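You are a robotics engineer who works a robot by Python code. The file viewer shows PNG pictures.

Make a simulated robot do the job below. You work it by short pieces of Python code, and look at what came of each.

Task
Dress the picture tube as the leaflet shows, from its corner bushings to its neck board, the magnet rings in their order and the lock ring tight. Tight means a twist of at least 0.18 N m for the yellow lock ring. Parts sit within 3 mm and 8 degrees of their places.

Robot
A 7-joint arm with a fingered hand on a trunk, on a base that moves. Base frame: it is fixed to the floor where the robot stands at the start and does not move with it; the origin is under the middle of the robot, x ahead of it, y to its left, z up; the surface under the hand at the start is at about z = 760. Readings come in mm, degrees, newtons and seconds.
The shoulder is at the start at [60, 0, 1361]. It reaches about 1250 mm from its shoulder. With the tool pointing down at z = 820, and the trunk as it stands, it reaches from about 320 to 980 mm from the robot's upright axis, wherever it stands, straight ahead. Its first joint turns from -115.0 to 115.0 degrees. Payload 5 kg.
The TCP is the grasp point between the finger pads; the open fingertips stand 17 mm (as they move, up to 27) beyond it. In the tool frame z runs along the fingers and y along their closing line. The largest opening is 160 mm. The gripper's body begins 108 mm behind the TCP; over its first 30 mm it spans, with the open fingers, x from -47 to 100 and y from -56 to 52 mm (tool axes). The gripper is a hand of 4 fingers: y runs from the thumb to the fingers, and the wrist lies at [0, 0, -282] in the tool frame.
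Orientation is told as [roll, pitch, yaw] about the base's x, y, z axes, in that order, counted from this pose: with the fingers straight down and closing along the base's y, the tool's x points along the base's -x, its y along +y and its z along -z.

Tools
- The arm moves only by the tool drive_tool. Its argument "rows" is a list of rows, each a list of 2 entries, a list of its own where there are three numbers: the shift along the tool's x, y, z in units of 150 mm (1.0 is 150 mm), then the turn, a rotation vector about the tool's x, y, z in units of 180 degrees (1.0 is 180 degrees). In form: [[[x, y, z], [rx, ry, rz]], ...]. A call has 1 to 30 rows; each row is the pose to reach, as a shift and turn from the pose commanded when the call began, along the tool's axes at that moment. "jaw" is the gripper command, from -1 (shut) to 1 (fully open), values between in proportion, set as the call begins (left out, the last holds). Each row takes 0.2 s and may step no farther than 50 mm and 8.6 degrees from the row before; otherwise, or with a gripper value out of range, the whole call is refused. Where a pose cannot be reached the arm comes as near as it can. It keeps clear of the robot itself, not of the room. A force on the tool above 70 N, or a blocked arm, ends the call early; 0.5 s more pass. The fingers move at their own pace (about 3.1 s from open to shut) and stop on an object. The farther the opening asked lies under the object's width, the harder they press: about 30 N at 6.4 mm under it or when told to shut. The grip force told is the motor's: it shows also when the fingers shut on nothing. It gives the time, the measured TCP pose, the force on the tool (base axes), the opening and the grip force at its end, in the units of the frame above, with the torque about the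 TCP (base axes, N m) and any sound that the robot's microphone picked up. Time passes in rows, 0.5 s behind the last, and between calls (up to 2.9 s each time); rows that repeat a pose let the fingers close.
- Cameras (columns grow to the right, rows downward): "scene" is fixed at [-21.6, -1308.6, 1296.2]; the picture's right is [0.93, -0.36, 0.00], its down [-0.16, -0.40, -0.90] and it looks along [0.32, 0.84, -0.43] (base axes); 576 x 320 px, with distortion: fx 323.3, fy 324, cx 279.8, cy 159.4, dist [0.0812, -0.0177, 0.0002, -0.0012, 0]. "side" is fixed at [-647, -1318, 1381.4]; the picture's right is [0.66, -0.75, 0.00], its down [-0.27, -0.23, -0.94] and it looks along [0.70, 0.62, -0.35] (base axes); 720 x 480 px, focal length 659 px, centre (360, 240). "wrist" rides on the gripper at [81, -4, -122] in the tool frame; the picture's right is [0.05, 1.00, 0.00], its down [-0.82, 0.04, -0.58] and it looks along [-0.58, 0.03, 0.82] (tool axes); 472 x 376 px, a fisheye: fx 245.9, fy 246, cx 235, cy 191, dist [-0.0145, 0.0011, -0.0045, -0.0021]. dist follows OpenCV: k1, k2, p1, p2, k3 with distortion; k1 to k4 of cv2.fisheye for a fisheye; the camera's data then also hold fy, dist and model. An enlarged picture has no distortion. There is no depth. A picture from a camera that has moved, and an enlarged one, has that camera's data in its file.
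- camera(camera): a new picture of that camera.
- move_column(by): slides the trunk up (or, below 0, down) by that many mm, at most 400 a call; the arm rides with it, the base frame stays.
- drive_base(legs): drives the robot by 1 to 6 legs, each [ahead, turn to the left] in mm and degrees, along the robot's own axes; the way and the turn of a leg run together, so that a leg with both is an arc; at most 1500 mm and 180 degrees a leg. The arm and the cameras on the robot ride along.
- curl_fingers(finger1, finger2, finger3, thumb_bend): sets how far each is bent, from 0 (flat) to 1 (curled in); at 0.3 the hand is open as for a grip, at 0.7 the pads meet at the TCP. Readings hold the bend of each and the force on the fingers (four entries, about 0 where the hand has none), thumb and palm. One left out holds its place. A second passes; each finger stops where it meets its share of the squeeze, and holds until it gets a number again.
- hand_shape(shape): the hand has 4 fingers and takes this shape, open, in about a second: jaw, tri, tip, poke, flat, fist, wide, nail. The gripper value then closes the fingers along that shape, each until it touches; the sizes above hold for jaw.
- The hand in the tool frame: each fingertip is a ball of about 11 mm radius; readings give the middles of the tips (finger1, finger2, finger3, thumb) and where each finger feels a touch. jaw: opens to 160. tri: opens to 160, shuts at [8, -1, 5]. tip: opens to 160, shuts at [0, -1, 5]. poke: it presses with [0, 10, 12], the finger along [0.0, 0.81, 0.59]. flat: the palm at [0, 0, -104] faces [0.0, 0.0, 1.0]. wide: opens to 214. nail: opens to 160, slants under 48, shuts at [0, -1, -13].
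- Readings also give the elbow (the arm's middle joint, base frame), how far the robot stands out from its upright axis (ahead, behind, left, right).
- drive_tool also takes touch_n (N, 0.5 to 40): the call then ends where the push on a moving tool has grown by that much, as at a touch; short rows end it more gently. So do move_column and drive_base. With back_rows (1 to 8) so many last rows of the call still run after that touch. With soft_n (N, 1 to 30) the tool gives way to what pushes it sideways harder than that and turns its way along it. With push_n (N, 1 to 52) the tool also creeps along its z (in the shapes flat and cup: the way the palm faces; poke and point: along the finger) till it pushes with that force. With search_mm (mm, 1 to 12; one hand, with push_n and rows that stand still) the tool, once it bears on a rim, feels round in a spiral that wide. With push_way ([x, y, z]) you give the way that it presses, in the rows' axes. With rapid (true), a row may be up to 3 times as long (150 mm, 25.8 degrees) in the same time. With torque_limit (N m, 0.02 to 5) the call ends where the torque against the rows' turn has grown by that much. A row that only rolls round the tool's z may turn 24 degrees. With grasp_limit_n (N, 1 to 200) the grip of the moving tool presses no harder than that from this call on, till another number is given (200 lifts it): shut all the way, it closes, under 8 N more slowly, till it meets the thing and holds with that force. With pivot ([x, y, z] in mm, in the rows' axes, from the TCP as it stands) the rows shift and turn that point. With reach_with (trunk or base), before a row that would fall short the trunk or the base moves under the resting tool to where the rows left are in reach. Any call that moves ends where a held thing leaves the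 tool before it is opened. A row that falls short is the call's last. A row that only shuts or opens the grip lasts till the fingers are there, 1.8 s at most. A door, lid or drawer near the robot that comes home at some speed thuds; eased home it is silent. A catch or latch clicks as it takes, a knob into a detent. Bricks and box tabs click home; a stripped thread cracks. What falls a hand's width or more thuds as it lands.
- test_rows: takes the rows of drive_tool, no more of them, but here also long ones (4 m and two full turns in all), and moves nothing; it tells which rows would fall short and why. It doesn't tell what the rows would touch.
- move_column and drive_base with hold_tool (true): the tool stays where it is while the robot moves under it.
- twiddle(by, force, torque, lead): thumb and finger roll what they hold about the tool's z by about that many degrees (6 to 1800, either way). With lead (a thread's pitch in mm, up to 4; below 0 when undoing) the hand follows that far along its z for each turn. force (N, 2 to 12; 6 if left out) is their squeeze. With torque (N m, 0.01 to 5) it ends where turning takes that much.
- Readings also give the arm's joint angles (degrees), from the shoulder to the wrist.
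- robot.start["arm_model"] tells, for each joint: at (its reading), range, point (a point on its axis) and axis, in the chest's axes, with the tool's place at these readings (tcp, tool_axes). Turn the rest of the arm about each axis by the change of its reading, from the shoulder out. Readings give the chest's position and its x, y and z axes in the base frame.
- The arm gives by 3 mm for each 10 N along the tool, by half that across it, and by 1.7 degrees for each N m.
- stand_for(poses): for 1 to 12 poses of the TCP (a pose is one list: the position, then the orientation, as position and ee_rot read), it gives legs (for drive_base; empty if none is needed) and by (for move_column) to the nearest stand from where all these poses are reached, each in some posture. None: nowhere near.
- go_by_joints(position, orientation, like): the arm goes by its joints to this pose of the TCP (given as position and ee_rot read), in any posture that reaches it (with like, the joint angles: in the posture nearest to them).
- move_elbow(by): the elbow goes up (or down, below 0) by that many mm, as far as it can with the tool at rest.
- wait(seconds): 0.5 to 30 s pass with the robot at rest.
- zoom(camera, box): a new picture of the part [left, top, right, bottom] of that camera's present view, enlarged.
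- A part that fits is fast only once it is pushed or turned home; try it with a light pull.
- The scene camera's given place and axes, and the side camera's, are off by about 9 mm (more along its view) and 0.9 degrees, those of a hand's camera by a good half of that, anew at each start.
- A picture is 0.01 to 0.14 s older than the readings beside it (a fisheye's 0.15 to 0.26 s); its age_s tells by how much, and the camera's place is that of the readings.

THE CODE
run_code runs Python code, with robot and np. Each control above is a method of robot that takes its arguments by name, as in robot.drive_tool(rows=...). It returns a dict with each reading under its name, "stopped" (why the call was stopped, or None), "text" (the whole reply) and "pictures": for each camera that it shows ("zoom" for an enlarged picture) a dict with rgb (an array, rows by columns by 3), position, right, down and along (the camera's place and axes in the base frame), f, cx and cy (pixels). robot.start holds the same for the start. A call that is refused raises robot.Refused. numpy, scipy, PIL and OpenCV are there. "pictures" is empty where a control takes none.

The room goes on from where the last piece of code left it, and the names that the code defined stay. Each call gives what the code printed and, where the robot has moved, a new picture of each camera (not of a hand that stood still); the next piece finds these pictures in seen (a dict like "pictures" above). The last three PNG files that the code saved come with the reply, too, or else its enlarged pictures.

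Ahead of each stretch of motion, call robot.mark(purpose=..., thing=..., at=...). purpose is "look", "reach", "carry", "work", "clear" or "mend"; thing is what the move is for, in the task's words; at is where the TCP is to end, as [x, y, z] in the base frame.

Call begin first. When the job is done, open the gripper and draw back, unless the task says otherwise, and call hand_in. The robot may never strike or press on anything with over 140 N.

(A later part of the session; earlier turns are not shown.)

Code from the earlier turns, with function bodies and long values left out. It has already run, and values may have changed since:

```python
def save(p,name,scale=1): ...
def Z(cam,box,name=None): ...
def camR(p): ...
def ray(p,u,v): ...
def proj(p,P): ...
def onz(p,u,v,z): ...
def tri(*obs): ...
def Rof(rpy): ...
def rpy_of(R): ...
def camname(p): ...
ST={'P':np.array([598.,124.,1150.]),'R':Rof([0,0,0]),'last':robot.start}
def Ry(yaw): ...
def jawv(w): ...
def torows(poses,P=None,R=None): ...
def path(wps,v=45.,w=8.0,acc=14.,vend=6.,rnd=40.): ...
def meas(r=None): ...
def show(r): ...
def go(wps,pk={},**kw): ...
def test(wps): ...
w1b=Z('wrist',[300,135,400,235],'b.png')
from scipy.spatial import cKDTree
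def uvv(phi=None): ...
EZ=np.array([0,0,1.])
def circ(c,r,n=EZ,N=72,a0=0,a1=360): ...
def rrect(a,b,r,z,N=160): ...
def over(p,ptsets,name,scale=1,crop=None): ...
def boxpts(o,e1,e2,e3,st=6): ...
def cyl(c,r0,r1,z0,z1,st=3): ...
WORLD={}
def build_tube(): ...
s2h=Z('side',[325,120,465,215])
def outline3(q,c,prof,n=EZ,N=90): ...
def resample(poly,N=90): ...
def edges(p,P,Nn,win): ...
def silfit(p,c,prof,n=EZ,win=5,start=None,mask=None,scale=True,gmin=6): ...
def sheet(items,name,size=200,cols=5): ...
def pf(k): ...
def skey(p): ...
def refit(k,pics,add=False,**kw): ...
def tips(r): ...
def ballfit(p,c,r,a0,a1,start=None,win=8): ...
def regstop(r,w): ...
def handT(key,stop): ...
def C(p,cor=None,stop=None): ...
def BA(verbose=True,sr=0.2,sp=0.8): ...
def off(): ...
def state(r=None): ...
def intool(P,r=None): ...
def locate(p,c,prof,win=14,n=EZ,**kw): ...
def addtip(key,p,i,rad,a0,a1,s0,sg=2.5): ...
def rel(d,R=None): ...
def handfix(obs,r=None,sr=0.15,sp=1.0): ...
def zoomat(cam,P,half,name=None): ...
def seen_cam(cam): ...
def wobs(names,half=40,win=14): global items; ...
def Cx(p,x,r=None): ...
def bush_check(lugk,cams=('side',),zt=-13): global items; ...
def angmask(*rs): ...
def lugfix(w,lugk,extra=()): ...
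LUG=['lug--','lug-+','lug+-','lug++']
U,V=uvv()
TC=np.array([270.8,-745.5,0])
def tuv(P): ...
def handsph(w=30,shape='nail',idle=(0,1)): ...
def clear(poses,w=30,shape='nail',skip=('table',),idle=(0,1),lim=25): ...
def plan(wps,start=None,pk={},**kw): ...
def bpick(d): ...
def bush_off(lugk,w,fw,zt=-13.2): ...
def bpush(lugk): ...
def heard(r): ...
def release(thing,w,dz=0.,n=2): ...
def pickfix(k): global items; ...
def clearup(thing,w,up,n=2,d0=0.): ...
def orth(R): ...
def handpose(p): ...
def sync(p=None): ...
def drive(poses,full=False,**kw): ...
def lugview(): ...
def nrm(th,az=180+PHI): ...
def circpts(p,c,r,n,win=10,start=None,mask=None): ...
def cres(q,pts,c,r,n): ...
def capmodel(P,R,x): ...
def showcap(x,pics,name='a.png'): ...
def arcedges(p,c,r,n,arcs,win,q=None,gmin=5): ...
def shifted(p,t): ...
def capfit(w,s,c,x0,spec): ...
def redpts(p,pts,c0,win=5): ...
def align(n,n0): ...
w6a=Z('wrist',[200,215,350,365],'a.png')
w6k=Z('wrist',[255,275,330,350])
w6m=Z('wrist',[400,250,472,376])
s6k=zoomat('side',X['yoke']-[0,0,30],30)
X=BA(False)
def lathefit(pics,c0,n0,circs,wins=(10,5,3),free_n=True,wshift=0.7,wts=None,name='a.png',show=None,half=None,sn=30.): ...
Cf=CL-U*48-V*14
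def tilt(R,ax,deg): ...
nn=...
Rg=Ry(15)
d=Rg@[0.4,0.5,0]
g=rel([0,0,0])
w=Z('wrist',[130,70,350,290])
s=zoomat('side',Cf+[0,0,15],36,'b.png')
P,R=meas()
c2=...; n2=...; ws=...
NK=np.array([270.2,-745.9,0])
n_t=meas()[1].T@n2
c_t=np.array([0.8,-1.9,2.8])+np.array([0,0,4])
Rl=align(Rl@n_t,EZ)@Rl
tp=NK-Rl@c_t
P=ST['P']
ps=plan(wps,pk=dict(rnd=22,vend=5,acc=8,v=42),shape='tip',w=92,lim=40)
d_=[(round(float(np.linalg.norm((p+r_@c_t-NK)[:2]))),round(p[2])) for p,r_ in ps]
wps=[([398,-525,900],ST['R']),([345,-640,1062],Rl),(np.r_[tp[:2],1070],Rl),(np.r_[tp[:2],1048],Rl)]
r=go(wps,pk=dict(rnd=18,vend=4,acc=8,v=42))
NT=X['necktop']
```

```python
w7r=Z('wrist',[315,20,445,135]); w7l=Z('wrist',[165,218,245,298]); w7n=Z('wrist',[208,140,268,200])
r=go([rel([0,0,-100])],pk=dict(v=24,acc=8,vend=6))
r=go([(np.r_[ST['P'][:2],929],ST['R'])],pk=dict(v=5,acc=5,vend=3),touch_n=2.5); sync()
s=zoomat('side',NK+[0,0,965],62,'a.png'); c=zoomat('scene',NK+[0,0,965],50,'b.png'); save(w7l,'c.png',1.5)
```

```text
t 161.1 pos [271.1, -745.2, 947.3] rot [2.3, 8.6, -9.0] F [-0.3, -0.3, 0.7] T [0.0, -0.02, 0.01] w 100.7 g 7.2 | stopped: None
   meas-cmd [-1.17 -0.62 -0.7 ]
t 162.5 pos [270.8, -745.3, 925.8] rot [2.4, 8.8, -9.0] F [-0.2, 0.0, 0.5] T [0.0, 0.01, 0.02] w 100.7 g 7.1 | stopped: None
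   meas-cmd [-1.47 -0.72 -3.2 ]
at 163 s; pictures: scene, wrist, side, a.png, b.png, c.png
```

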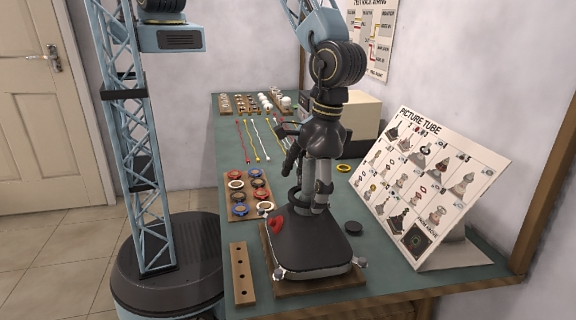

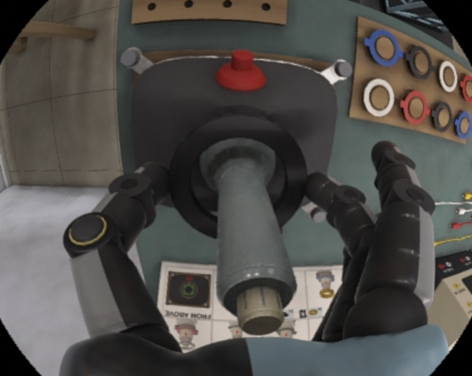

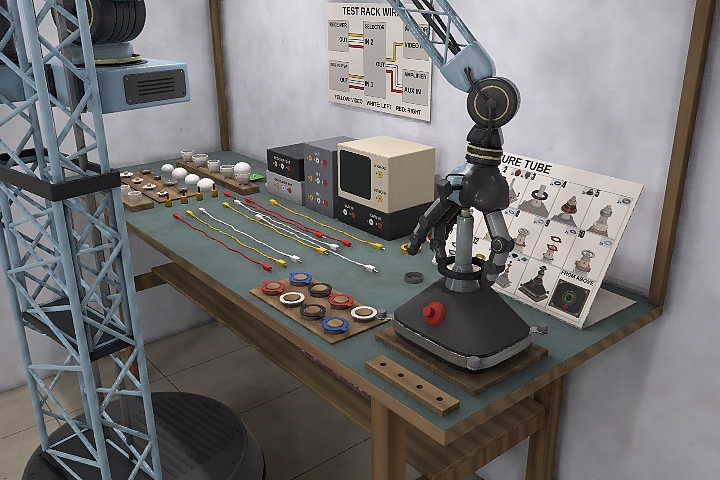

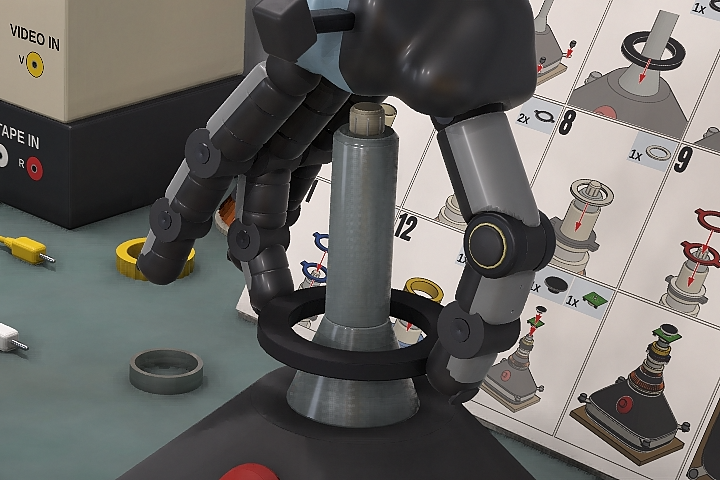

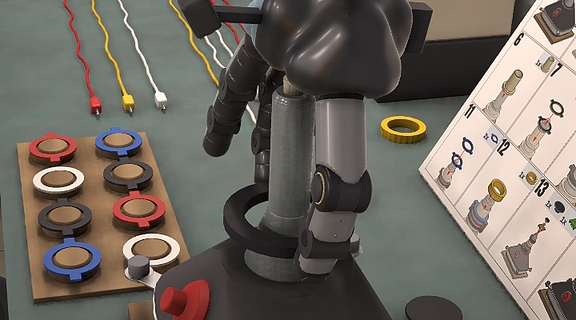

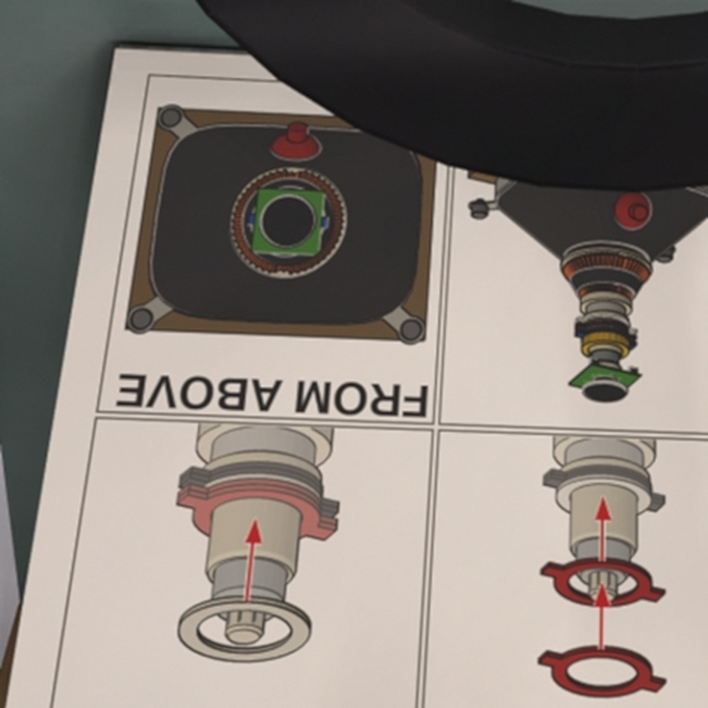

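```python
robot.mark(purpose='clear',thing='rubber ring',at=[272,-745,1065])
g=rel([0,0,0]); P=ST['P']; ps=path([(P+[0,0,135],ST['R'])],acc=10,v=40,vend=12)
r=drive([g,g,g]+ps,jaw=jawv(112)); sync()
s=zoomat('side',NK+[0,0,895],32,'a.png'); c=zoomat('scene',NK+[0,0,895],30,'b.png'); w=zoomat('wrist',NK+[0,0,893],60,'c.png')
cr,nr,ws=lathefit([w,s,c],NK+[0,0,895],EZ,[(0,46,0,[(200,340)]),(1,46,-8,[(30,150)]),(1,46,0,[(185,220),(320,355)]),(1,31,0,[(30,150)]),(2,46,-8,[(30,150)]),(2,46,0,[(185,220),(320,355)]),(2,31,0,[(30,150)])],wins=(15,8,4,3),name='d.png'); print(cr,nr,ws)
```

```text
t 165.8 pos [270.6, -745.0, 1063.6] rot [2.3, 8.7, -9.1] F [-0.4, 0.2, 0.0] T [0.03, 0.0, 0.0] w 112.5 g 0.0 | stopped: None
   meas-cmd [-1.67 -0.42 -0.4 ]
[ 270.41 -745.9   892.74] [0.   0.01 1.  ] [ 1.98 -0.81 -0.08]
at 166 s; pictures: scene, wrist, side, b.png, c.png, d.png
```

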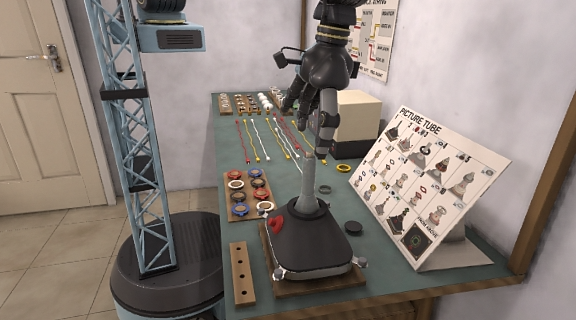

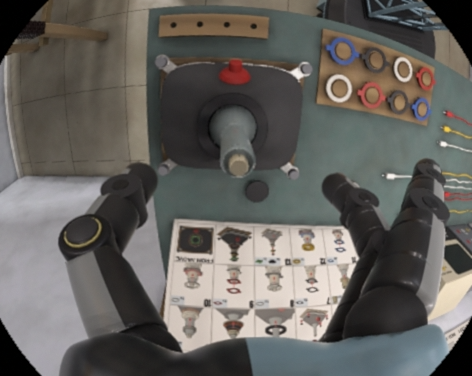

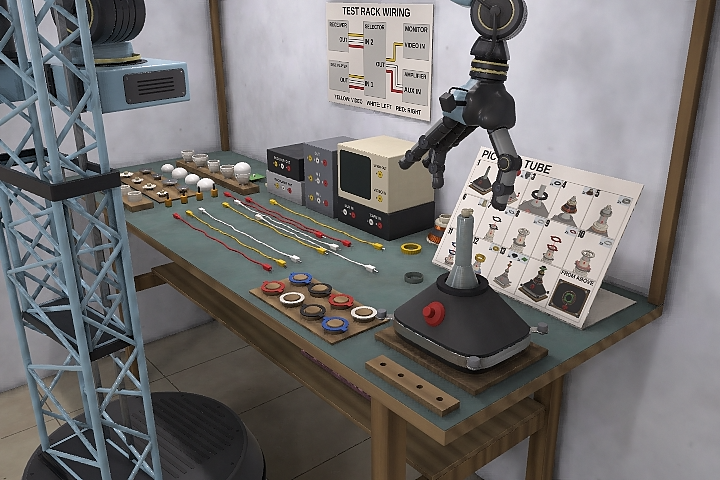

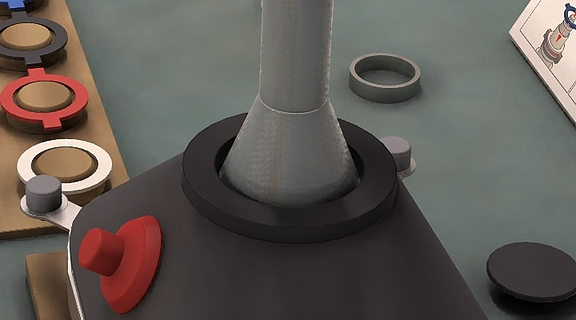

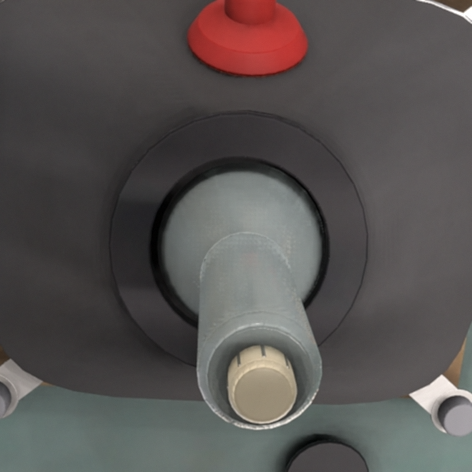

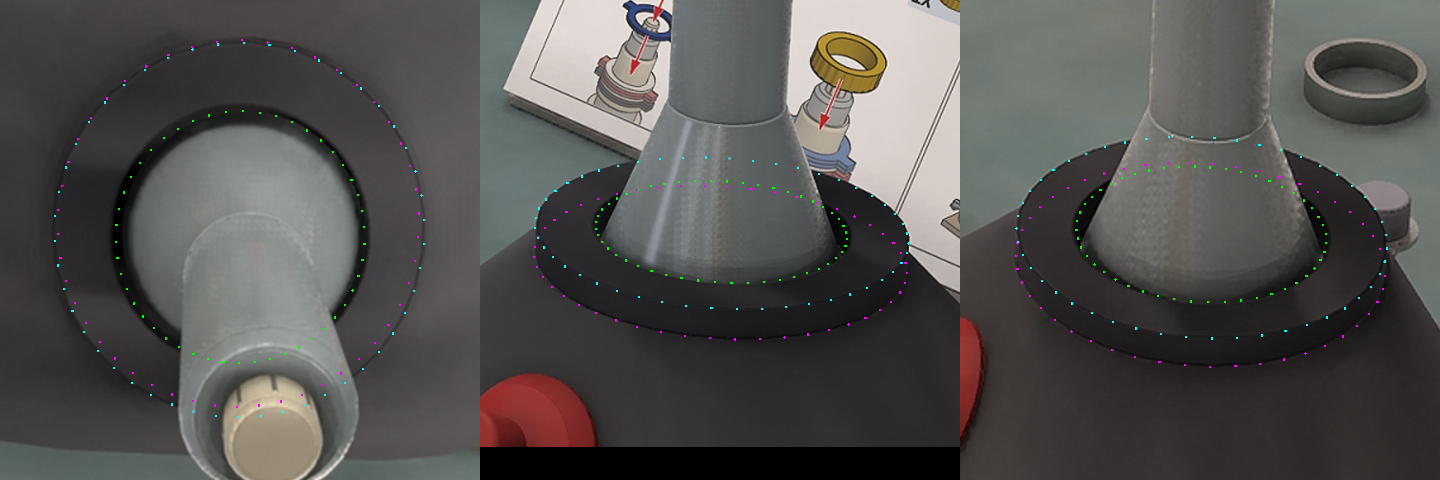

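```python
sb=Z('side',[330,125,480,265],'a.png'); cb=Z('scene',[295,75,425,175],'b.png'); save(w6m,'c.png')
```

```text
at 166 s; pictures: a.png, b.png, c.png
```

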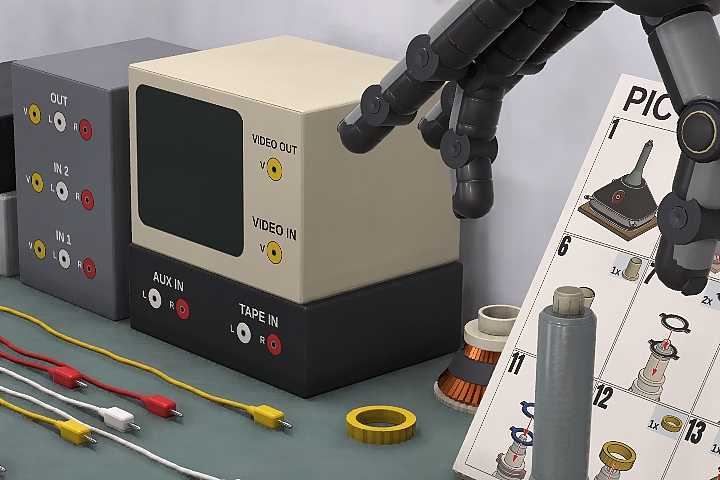

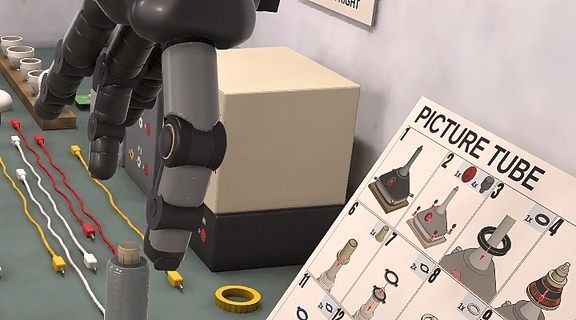

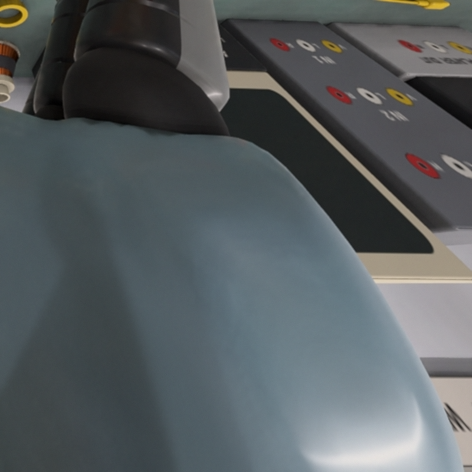

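```python
pts={'ampFrontBottom':((sb,306,397),(cb,212,271)),'monBackTop':((s2h,562,140),(cb,360,87)),'monBackBot':((s2h,558,408),(cb,346,205)),'monBackLeftTop':((sb,287,36),(cb,283,47))}
Bx={}
for k,o in pts.items():
    Pk,res=tri(*[(C(p),u,v) for p,u,v in o]); Bx[k]=Pk; print(k,Pk,tuv(Pk),res)
print('ampFB on table',tuv(onz(C(sb),306,397,760.5)),tuv(onz(C(w1b),243,75,760.5)),'front top',tuv(onz(C(s2h),328,190,Bx['monBackTop'][2])))
print('table back edge',[tuv(onz(C(w1b),u,v,760.5)) for u,v in((300,322),(395,272))],[tuv(onz(C(w6a),u,v,760.5)) for u,v in((160,268),(330,268))])
print('leaf',[tuv(X[k]) for k in('leafBL','leafTL','leafBR','leafTR')],'yoke',tuv(X['yoke']),'yellow',tuv(X['yellow']))
YP=[(48,-66),(48,-63),(27,-20),(27,-10.5),(18,-10.5),(18,0),(15.3,0)]
cy,ny,ws=lathefit([w6k,s6k,w1b],X['yoke'],EZ,[(0,48,-66,[(190,350)]),(0,18,0,[(20,160)]),(0,15.3,0,[(0,360)]),(0,27,-10.5,[(150,200),(340,380)]),(1,18,0,[(150,290)]),(1,48,-66,[(100,180)]),(1,27,-10.5,[(130,220)]),(1,27,-20,[(100,170)]),(2,18,0,[(0,100)]),(2,48,-66,[(220,330)])],free_n=False,show=YP,half=60,wins=(12,6,3)); print(cy,ws,tuv(cy))
```

```text
ampFrontBottom [ 608.01 -310.86  764.12] [261.7  483.88 764.12] [0.3, 0.3]
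monBackTop [ 775.75 -329.95  983.63] [430.3  492.44 983.63] [0.2, 0.2]
monBackBot [ 778.46 -331.31  835.63] [433.19 491.54 835.63] [0.3, 0.3]
monBackLeftTop [ 796.48 -137.78  987.75] [419.36 685.42 987.75] [0.1, 0.1]
ampFB on table [267.6  490.31 760.5 ] [264.87 486.56 760.5 ] front top [265.82 493.11 983.63]
table back edge [array([459.24, 425.49, 760.5 ]), array([463.68, 488.74, 760.5 ])] [array([464.09, 337.46, 760.5 ]), array([455.75, 487.28, 760.5 ])]
leaf [array([242.48, 308.91, 764.99]), array([ 386.43,  297.99, 1026.86]), array([ 230.36, -106.37,  765.  ]), array([ 373.28, -116.38, 1026.86])] yoke [384.86 401.11 826.26] yellow [261.28 401.51 772.23]
[ 718.45 -412.35  825.21] [-0.08  2.05  0.97] [387.23 401.79 825.21]
at 166 s; pictures: a.png
```

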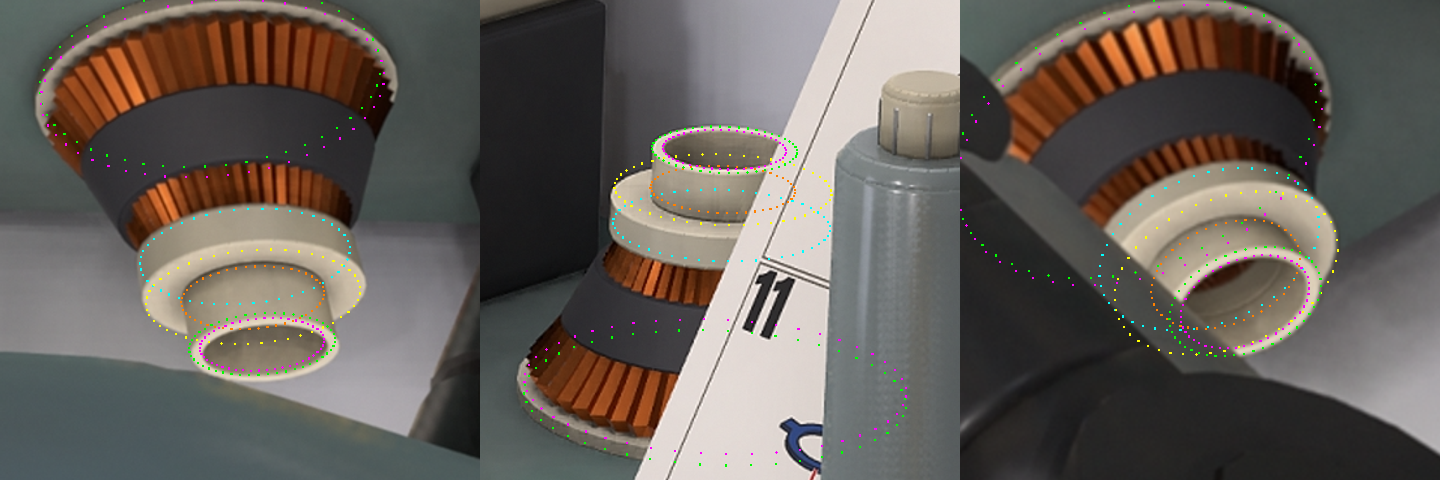

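```python
sp=Z('side',[395,85,470,135],'a.png'); cp2=Z('scene',[335,50,407,95],'b.png')
WORLD['rubber']=cyl(NK,46,46,885,893)
WORLD['box']=boxpts(TC+U*264+V*488+EZ*760,U*172,V*200,EZ*227,5)
WORLD['leaflet']=boxpts(X['leafBL'],X['leafBR']-X['leafBL'],X['leafTL']-X['leafBL'],[3,0,-2],5)
```

```text
at 166 s; pictures: a.png, b.png
```

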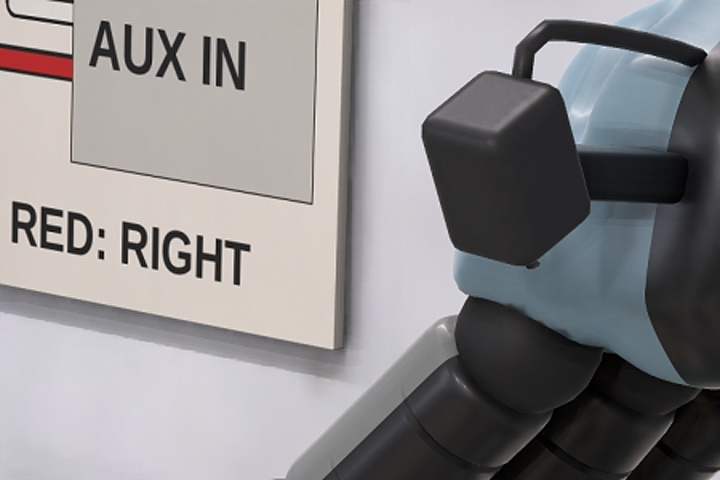

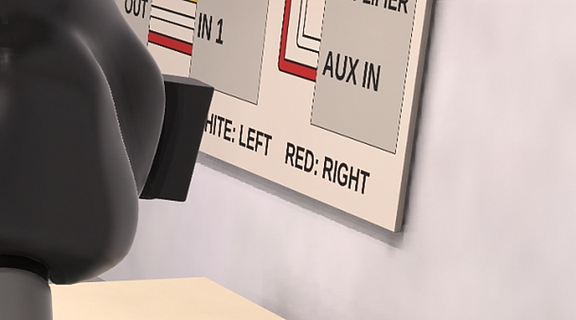

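```python
for o in (((sp,334,349),(cp2,394,231)),((sp,313,203),(cp2,396,154))):
    Pk,res=tri(*[(C(p),u,v) for p,u,v in o]); print(Pk,tuv(Pk),res)
WORLD['wall']=boxpts(TC+U*463-V*200+EZ*760,U*1,V*1600,EZ*600,8)
YK=np.array([717.3,-412.5,826.0]); WORLD['yellow']=cyl(X['yellow'],25,25,760,773)
def handsph2(w,shape,idle=(0,1)):
    S=handsph(w,shape,idle); return np.vstack([S,[[0,0,-282,70]]])
Rk=tilt(Ry(-9.4),V,-5); print(rpy_of(Rk),Rk[:,2]@U)
PK=YK-[0,0,18.5]-Rk@[0,-1,5.5]
for wv in(70,55):
    S=handsph2(wv,'jaw')
    for k in('box','leaflet','wall','yellow'):
        T=cKDTree(WORLD[k]); d,_=T.query(PK+S[:,:3]@Rk.T); d-=S[:,3]; print(wv,k,round(d.min(),1),S[d.argmin(),:3].round())
PRE=PK-U*170+[0,0,70]
print(test([([420,-560,1060],Ry(-9.4)),(PRE,Rk),(PK+[0,0,45],Rk),(PK,Rk)]))
```

```text
[ 819.53 -279.95 1041.9 ] [ 465.33  548.92 1041.9 ] [0.4, 0.4]
[ 822.31 -269.34 1081.19] [ 466.33  559.84 1081.19] [0.1, 0.1]
[ 0.  -5.  -9.4] 0.08715574274765817
70 box 11.6 [-30.  59. -50.]
70 leaflet 44.6 [  28.  -34. -126.]
70 wall 20.6 [ -50.    0. -150.]
70 yellow 75.7 [30. 46.  6.]
55 box 14.6 [-30.  56. -50.]
55 leaflet 44.6 [  28.  -34. -126.]
55 wall 20.6 [ -50.    0. -150.]
55 yellow 72.8 [30. 38.  6.]
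every row is in reach
fingertips at the last pose, as now bent (base frame): [[707.0, -283.0, 825.0], [729.0, -346.0, 806.0], [766.0, -293.0, 830.0], [706.0, -479.0, 809.0]]
at 166 s; pictures: scene, wrist, side
```

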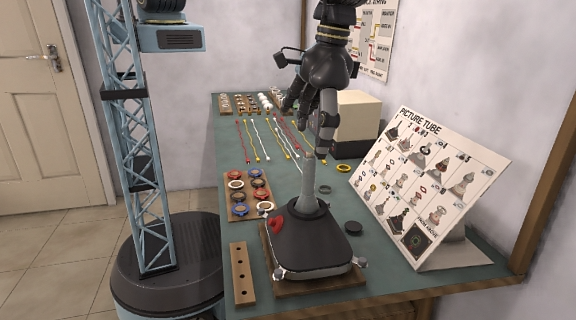

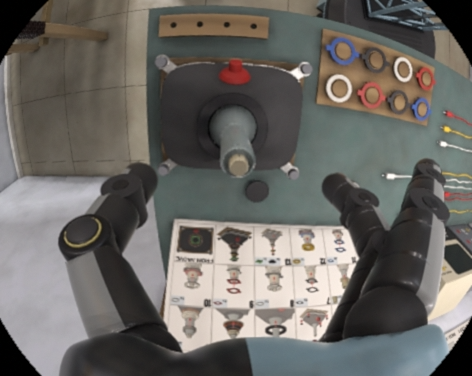

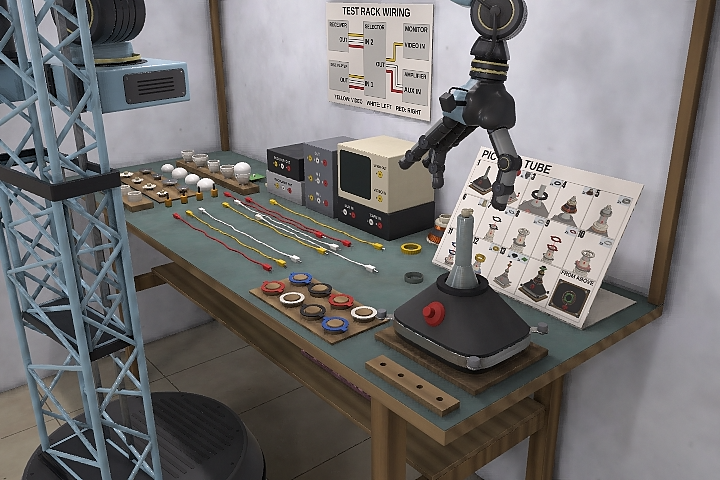

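```python
robot.mark(purpose='reach',thing='yoke',at=PK.round().tolist())
r=robot.hand_shape(shape='jaw'); ST['last']=r
ST['P']=ST['P']+[-1.0,-0.4,-1.0]
PRE=PK-U*140+[0,0,55]
wps=[([350,-620,1050],Ry(-9.4)),([480,-400,915],Rk),(PRE,Rk)]
ps=plan(wps,pk=dict(rnd=35,vend=6,v=40),shape='jaw',w=110,lim=40); print(clear(ps[-4:],w=70,shape='jaw',lim=50))
r=drive(ps,jaw=jawv(70)); state(); sync()
w=zoomat('wrist',YK-[0,0,30],60); s=zoomat('side',YK-[0,0,30],30)
cy,ny,ws=lathefit([w,s6k],YK,EZ,[(0,49,-65.5,[(200,340)]),(0,18,0,[(20,160)]),(0,15.3,0,[(0,360)]),(0,27.5,-12.5,[(140,200),(340,400)]),(0,27.5,-22.5,[(200,340)]),(1,18,0,[(150,290)]),(1,49,-65.5,[(100,180)]),(1,27.5,-12.5,[(130,220)]),(1,27.5,-22.5,[(100,170)])],free_n=False,half=60,wins=(15,8,4,3)); print(cy,ws,tuv(cy))
```

```text
17 rows {'neck': (16.7, 5, [0.0, -68.0, 4.0]), 'box': (2.0, 54, [-30.0, 71.0, -15.0])}
{'box': (11.6, 3, [-30.0, 59.0, -50.0])}
t 170.6 pos [581.9, -386.4, 868.6] rot [0.1, -4.9, -9.5] F [-0.3, 0.7, 0.3] T [0.01, 0.02, 0.02] w 70.8 g 0.1 | stopped: None
   meas-cmd [3.03 2.17 0.62]
bend [0.52, 0.52, 0.52, 0.52] ff [0.0, 0.0, 0.0, 0.0, 0.0, 0.1] tips [[30.1, 45.9, 5.8], [-0.3, 46.4, 5.9], [-29.7, 46.1, 6.0], [-0.4, -47.9, 4.6]] cmd [ 578.87 -388.57  867.98] [-0.  -5.  -9.4]
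[ 714.88 -414.7   826.68] [-0.09  0.66  0.36] [384.09 398.88 826.68]
at 171 s; pictures: scene, wrist, side, a.png
```

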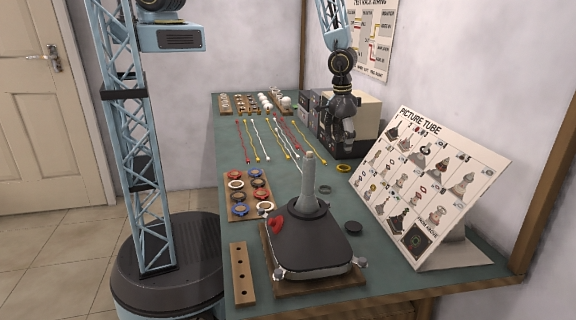

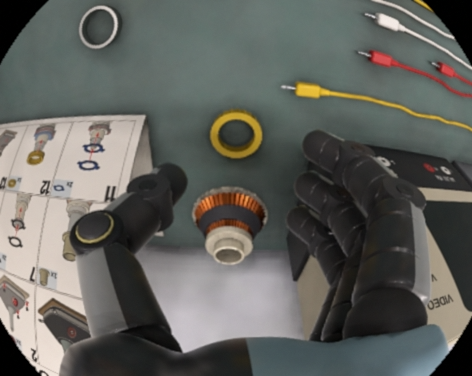

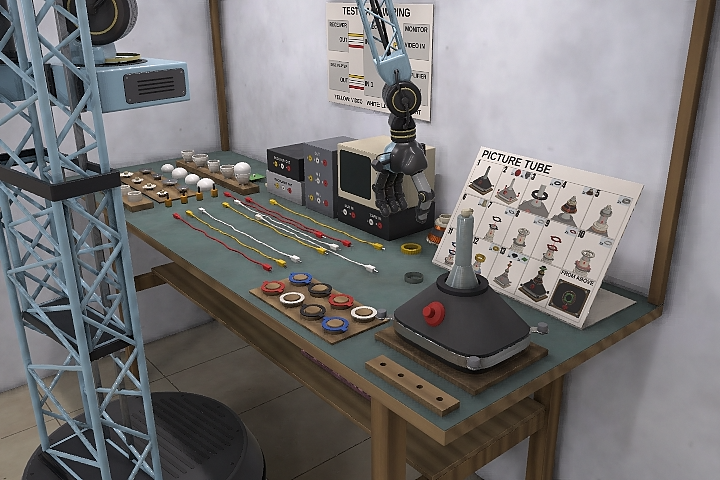

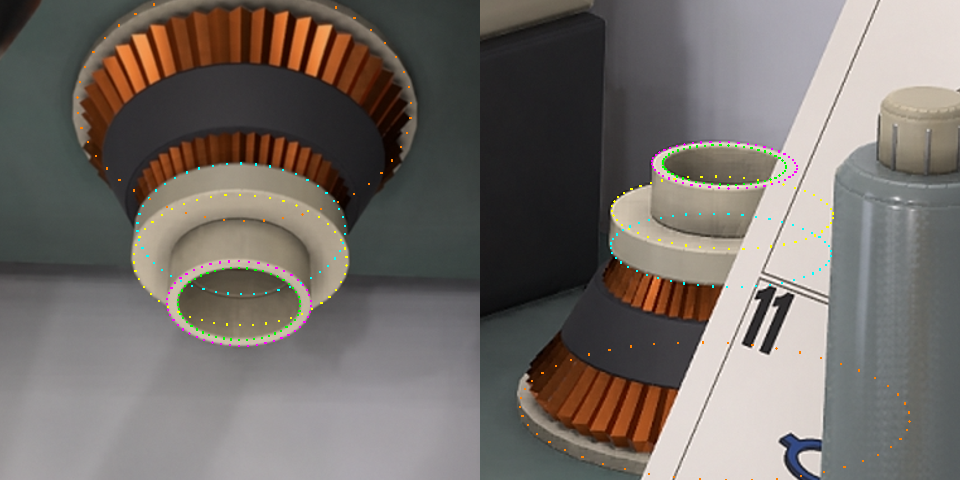

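```python
YK=cy.copy(); ST['P']=ST['P']+[2.2,1.8,0.4]
PK=YK-[0,0,18.3]-Rk@[0,-1,5.5]
r=go([(PK+[0,0,42]-U*8,Rk),(PK,Rk)],pk=dict(rnd=14,vend=3,v=30,acc=9)); state(); sync()
w=zoomat('wrist',YK-[0,0,25],70); s=zoomat('side',YK-[0,0,5],40,'b.png')
YC=[(0,18,0,[(0,360)]),(0,15.3,0,[(0,360)]),(0,27.5,-12,[(200,340),(50,130)]),(0,27.5,-22,[(215,325)]),(0,50,-66,[(230,310)])]
cy,ny,ws=lathefit([w],YK,EZ,YC,free_n=False,half=55,wins=(20,10,4,3),wshift=0.01); print(cy,intool(cy),intool(cy-[0,0,17]),meas()[0])
```

```text
t 172.7 pos [714.7, -413.6, 814.0] rot [0.1, -5.0, -9.5] F [-0.3, 0.5, -0.1] T [0.01, 0.03, 0.01] w 70.7 g 0.0 | stopped: None
   meas-cmd [0.13 0.04 0.14]
bend [0.52, 0.52, 0.52, 0.52] ff [0.0, 0.1, 0.1, 0.0, 0.0, 0.0] tips [[30.1, 45.9, 5.8], [-0.3, 46.4, 5.9], [-29.7, 46.1, 6.0], [-0.4, -47.9, 4.6]] cmd [ 714.57 -413.64  813.86] [-0.  -5.  -9.4]
[ 713.5  -412.94  824.11] [-0.7  -0.51 -9.25] [ 0.78 -0.53  7.68] [ 713.69 -412.44  814.83]
at 173 s; pictures: scene, wrist, side, b.png, a.png
```

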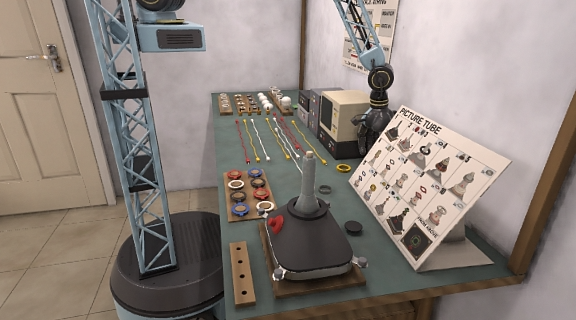

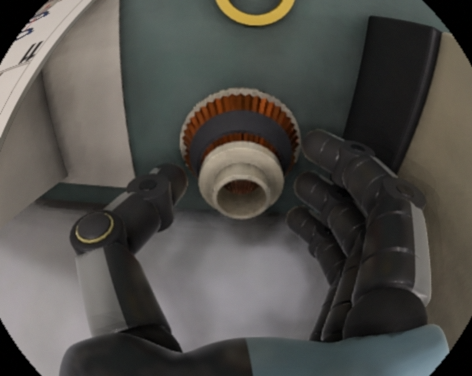

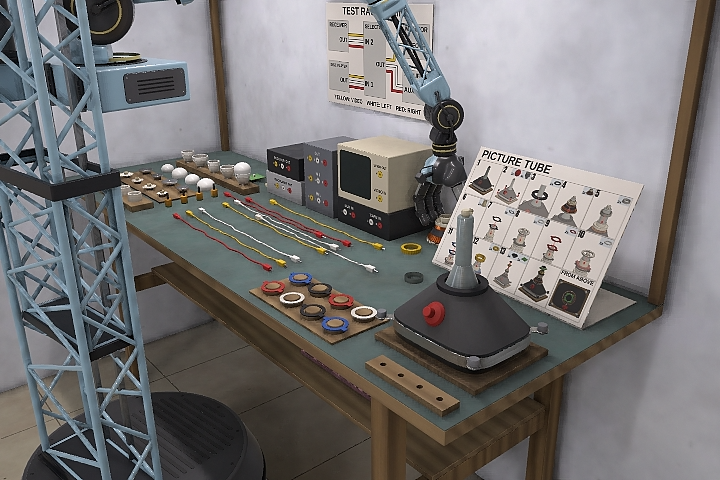

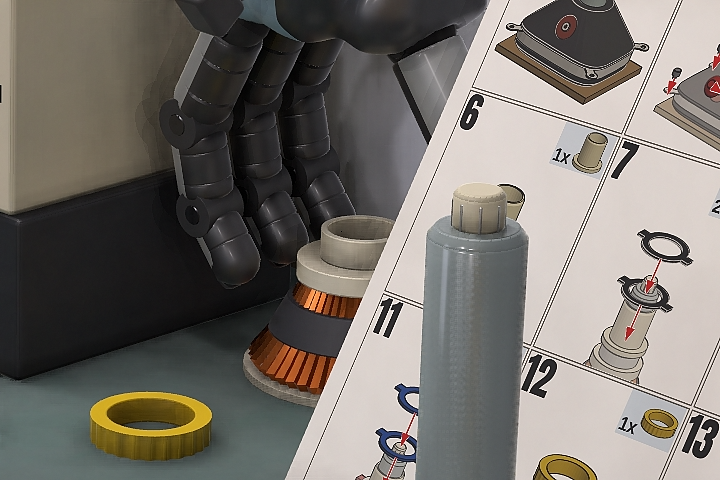

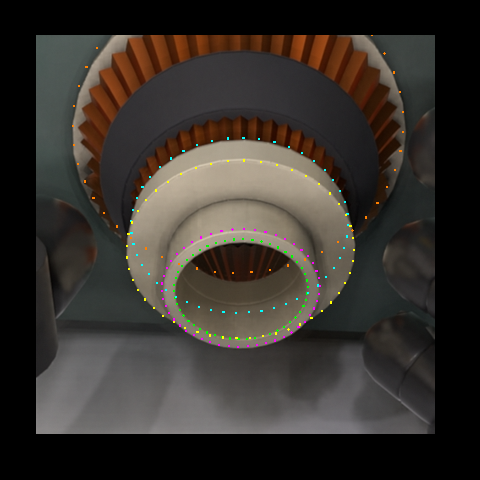

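```python
cy,ny,ws=lathefit([w,s],YK,EZ,YC[:4]+[(1,18,0,[(150,290)]),(1,27.5,-12,[(110,220)]),(1,27.5,-22,[(100,170)])],free_n=False,half=55,wins=(20,10,4,3),wshift=2.0); print(cy,ws,intool(cy-ws-[0,0,17]))
o=intool(cy-ws-[0,0,18.3]); d=Rk@np.array([o[0]*0.7,0,0])+[0,0,-(o[2]-5.5)*0.6]; print(d)
g=rel(d); r=drive([g]*7,jaw=-1,grasp_limit_n=25,full=True)
s=zoomat('side',YK-[0,0,5],40,'b.png')
```

```text
[ 713.66 -415.48  827.26] [ 0.22 -2.55  3.05] [ 0.84 -0.53  7.58]
[-0.65  0.11 -2.08]
time_s: 174.6
position: [713.3, -415.5, 813.1]
ee_rot: [0.1, -5.0, -9.5]
ft_force: [1.0, -0.2, 0.4]
mean force: [0.0, -0.08, 0.14]
torque: [0.02, -0.01, 0.01]
grip_width: 43.0
grip_force: 0.1
shape: jaw
bend: [0.64, 0.55, 0.64, 0.57]
finger forces: [0.0, 0.0, 0.6, 0.0, 0.7, 0.0]
fingertips: [[29.7, 22.5, 6.0], [0.0, 39.1, 7.9], [-30.1, 22.0, 5.9], [0.1, -38.4, 4.6]]
touch: [-, -, [-24.0, 15.7, 6.5], [-1.9, -28.0, 5.2]]
joint angles: [33.0, 70.7, -0.2, 79.7, 5.5, 25.1, -118.5]
elbow: [469.0, -264.5, 1471.7]
joints allow a turn about the tool's z of: [330.0, -100.0]
trunk travel left (down, up): [-702.0, 288.0]
robot x, y, heading: [0.6, 0.8, -0.1]
stands out: [764.0, 310.0, 350.0, 503.0]
chest position: [0.1, -0.5, 1348.3]
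chest axes: [[1.0, 0.0, -0.0001], [0.0, 1.0, 0.0001], [0.0001, -0.0001, 1.0]]
   meas-cmd [-0.61 -1.97  1.32]
at 175 s; pictures: scene, wrist, side, a.png, b.png
```

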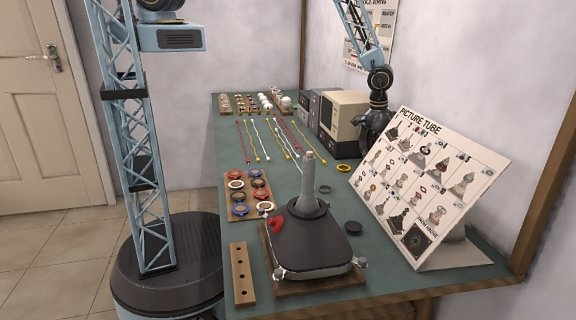

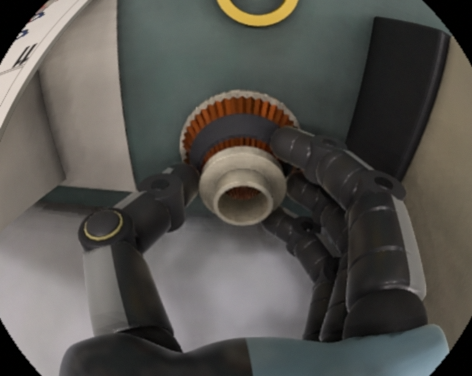

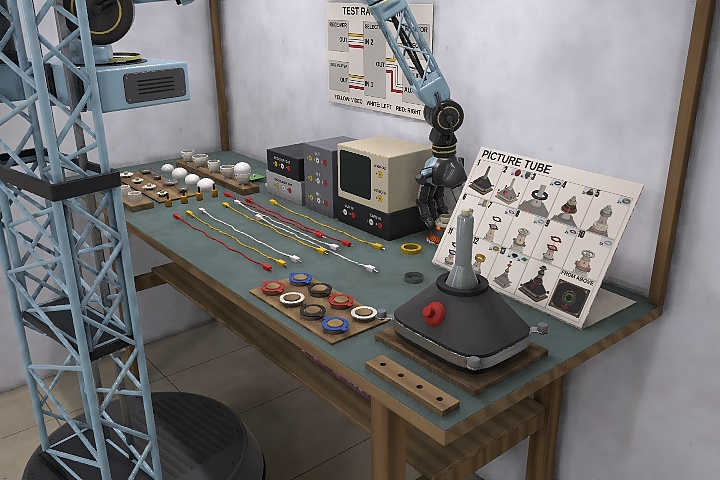

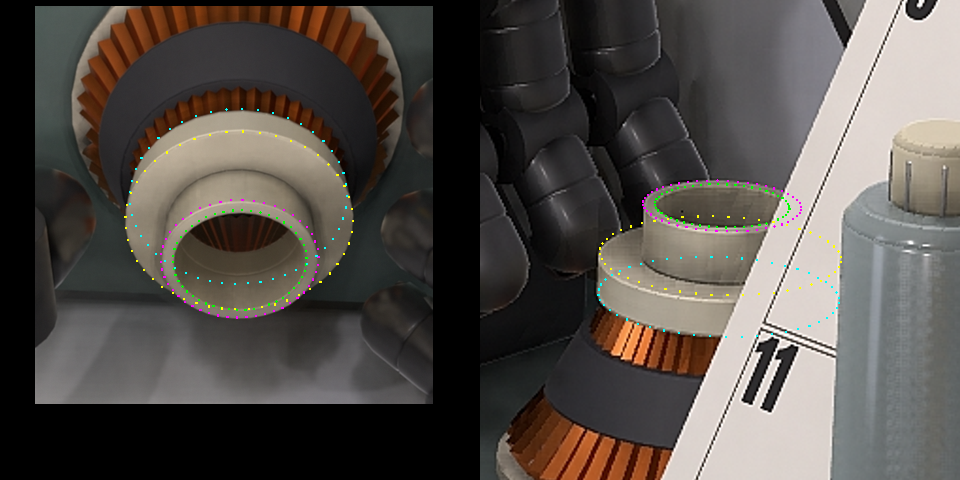

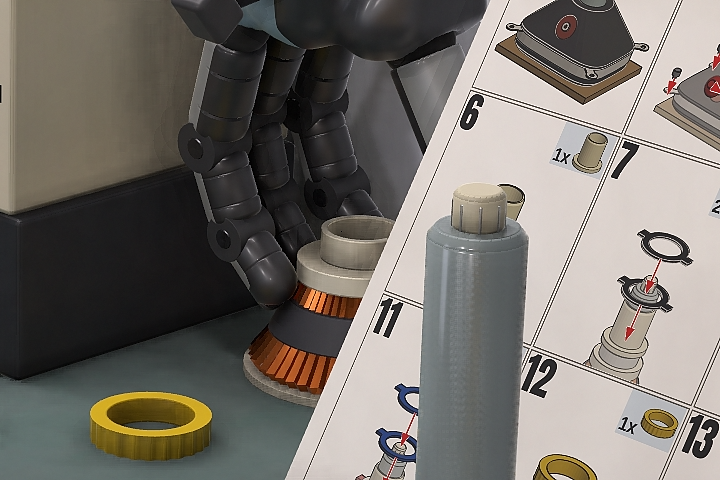

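```python
robot.mark(purpose='carry',thing='yoke',at=[270,-746,947])
r=go([rel([0,0,14])],pk=dict(v=6,acc=3,vend=4),full=True); sync()
w=zoomat('wrist',YK+[0,0,-12],70,'a.png'); s=zoomat('side',YK+[0,0,-10],40,'b.png')
```

```text
time_s: 175.8
position: [713.9, -415.8, 825.7]
ee_rot: [0.1, -5.0, -9.5]
ft_force: [-0.5, 0.5, -2.7]
torque: [-0.01, 0.02, -0.01]
grip_width: 39.2
grip_force: 24.8
shape: jaw
bend: [0.66, 0.57, 0.64, 0.58]
finger forces: [7.0, 7.0, 10.0, 0.0, 21.0, 0.0]
fingertips: [[29.4, 19.4, 5.3], [0.8, 37.7, 5.0], [-30.6, 22.4, 5.8], [-0.3, -36.5, 4.5]]
touch: [[22.9, 15.2, 11.3], [-1.2, 29.3, 6.1], [-24.7, 16.8, 5.9], [-2.1, -25.2, 3.5]]
joint angles: [33.1, 69.4, -0.2, 80.4, 5.3, 25.7, -118.3]
elbow: [462.4, -260.4, 1484.1]
joints allow a turn about the tool's z of: [330.0, -100.0]
trunk travel left (down, up): [-702.0, 288.0]
robot x, y, heading: [0.6, 0.8, -0.1]
stands out: [765.0, 310.0, 350.0, 503.0]
chest position: [0.2, -0.5, 1348.3]
chest axes: [[1.0, 0.0, -0.0003], [0.0, 1.0, 0.0002], [0.0003, -0.0002, 1.0]]
   meas-cmd [-0.01 -2.27 -0.08]
at 176 s; pictures: scene, wrist, side, a.png, b.png
```

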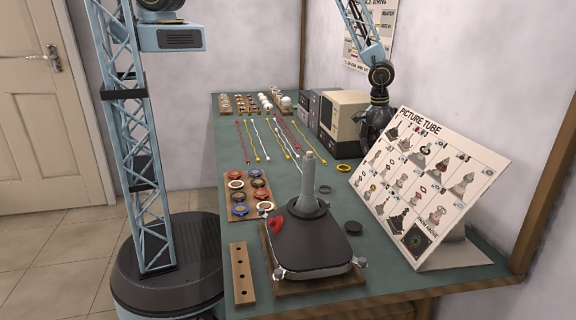

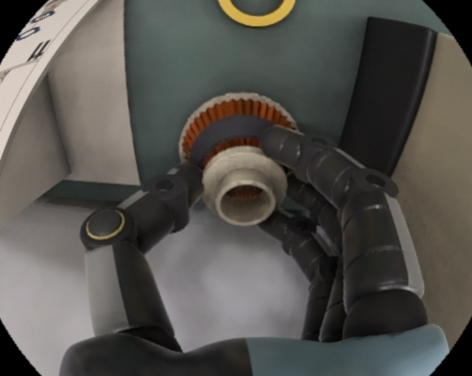

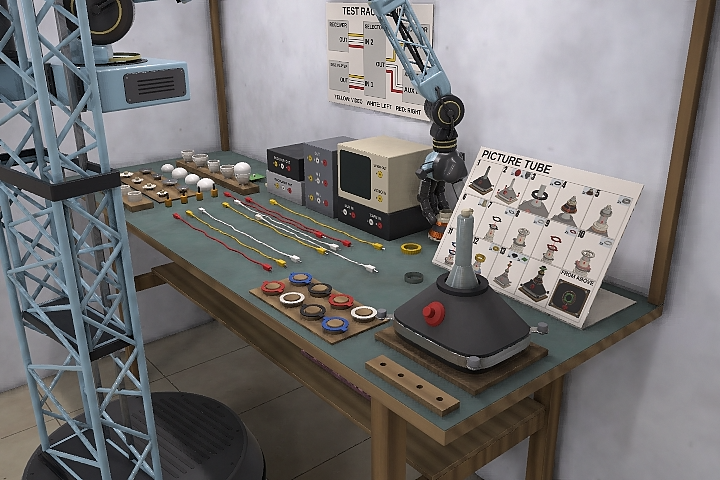

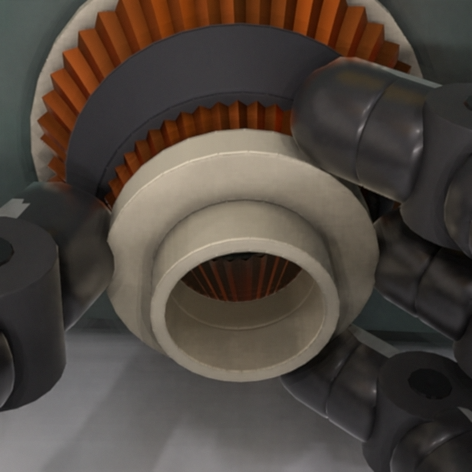

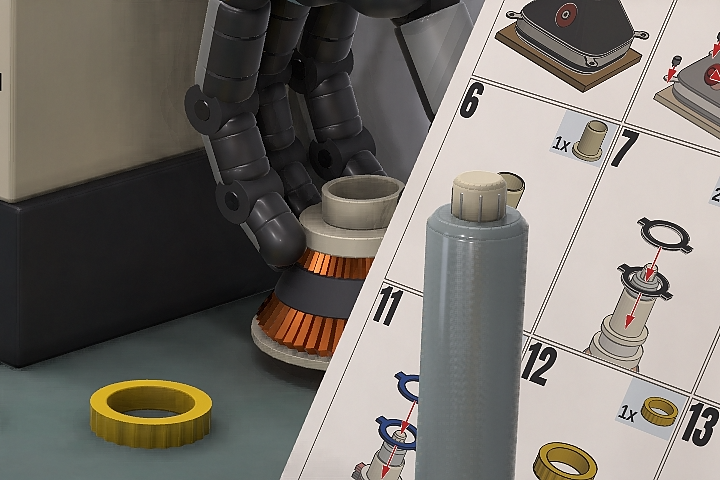

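```python
P=ST['P']; tp=NK-Rk@[0,0.5,5.5]
wps=[(P+[0,0,40]-U*10,Rk),(P+[0,0,70]-U*180,Rk),([380,-590,1100],Rk),(np.r_[tp[:2],1108],Rk),(np.r_[tp[:2],1090],Rk)]
ps=plan(wps,pk=dict(rnd=25,vend=3,v=40,acc=7),shape='jaw',w=55,lim=40); print(test(wps))
r=drive(ps); state(); sync(); print([l for l in r['text'].split('\n') if l.startswith('touch')])
P,R=meas(); c0=P+R@[0,0.5,5.5]+[0,0,18]
w=zoomat('wrist',c0-[0,0,25],75); s=zoomat('side',c0-[0,0,45],42,'b.png'); c=zoomat('scene',c0-[0,0,45],40,'c.png')
YC2=[(0,18,0,[(0,360)]),(0,15.3,0,[(0,360)]),(0,27.5,-12,[(200,300),(90,130)]),(0,27.5,-22,[(215,290)]),(1,18,0,[(170,300)]),(1,50,-66,[(20,160)]),(2,50,-66,[(20,160)]),(2,18,0,[(180,280)])]
cy,ny,ws=lathefit([w,s,c],c0,EZ,YC2,half=70,wins=(25,12,6,3),wshift=1.5); print(cy,ny,ws,'axis at neck shoulder',cy-ny*(cy[2]-1016)/ny[2]-NK)
```

```text
24 rows {'leaflet': (19.4, 7, [0.0, -63.0, -52.0]), 'box': (17.1, 1, [0.0, 56.0, -50.0]), 'wall': (25.2, 0, [-50.0, 0.0, -150.0])}
every row is in reach
fingertips at the last pose, as now bent (base frame): [[243.0, -724.0, 1081.0], [275.0, -711.0, 1084.0], [302.0, -731.0, 1086.0], [263.0, -783.0, 1086.0]]
t 181.2 pos [268.4, -746.9, 1087.9] rot [0.1, -5.0, -9.5] F [0.4, 0.7, -2.6] T [-0.01, 0.01, -0.02] w 40.3 g 25.0 | stopped: None
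   meas-cmd [-1.25 -0.59 -2.1 ]
bend [0.67, 0.57, 0.64, 0.58] ff [7.1, 8.2, 11.8, 0.0, 23.1, 0.0] tips [[29.5, 18.0, 5.8], [0.8, 37.7, 5.0], [-30.6, 22.4, 5.8], [-0.3, -36.5, 4.5]] cmd [ 269.65 -746.31 1090.  ] [ 0.  -5.  -9.4]
['touch: [[24.1, 15.1, 10.2], [-1.7, 28.2, 6.1], [-24.3, 15.2, 5.9], [-1.2, -26.6, 3.6]]']
[ 269.75 -745.17 1101.39] [-0.05  0.04  1.  ] [1.8  1.25 0.05] axis at neck shoulder [   3.8    -2.44 1016.  ]
at 181 s; pictures: scene, wrist, side, b.png, c.png, a.png
```

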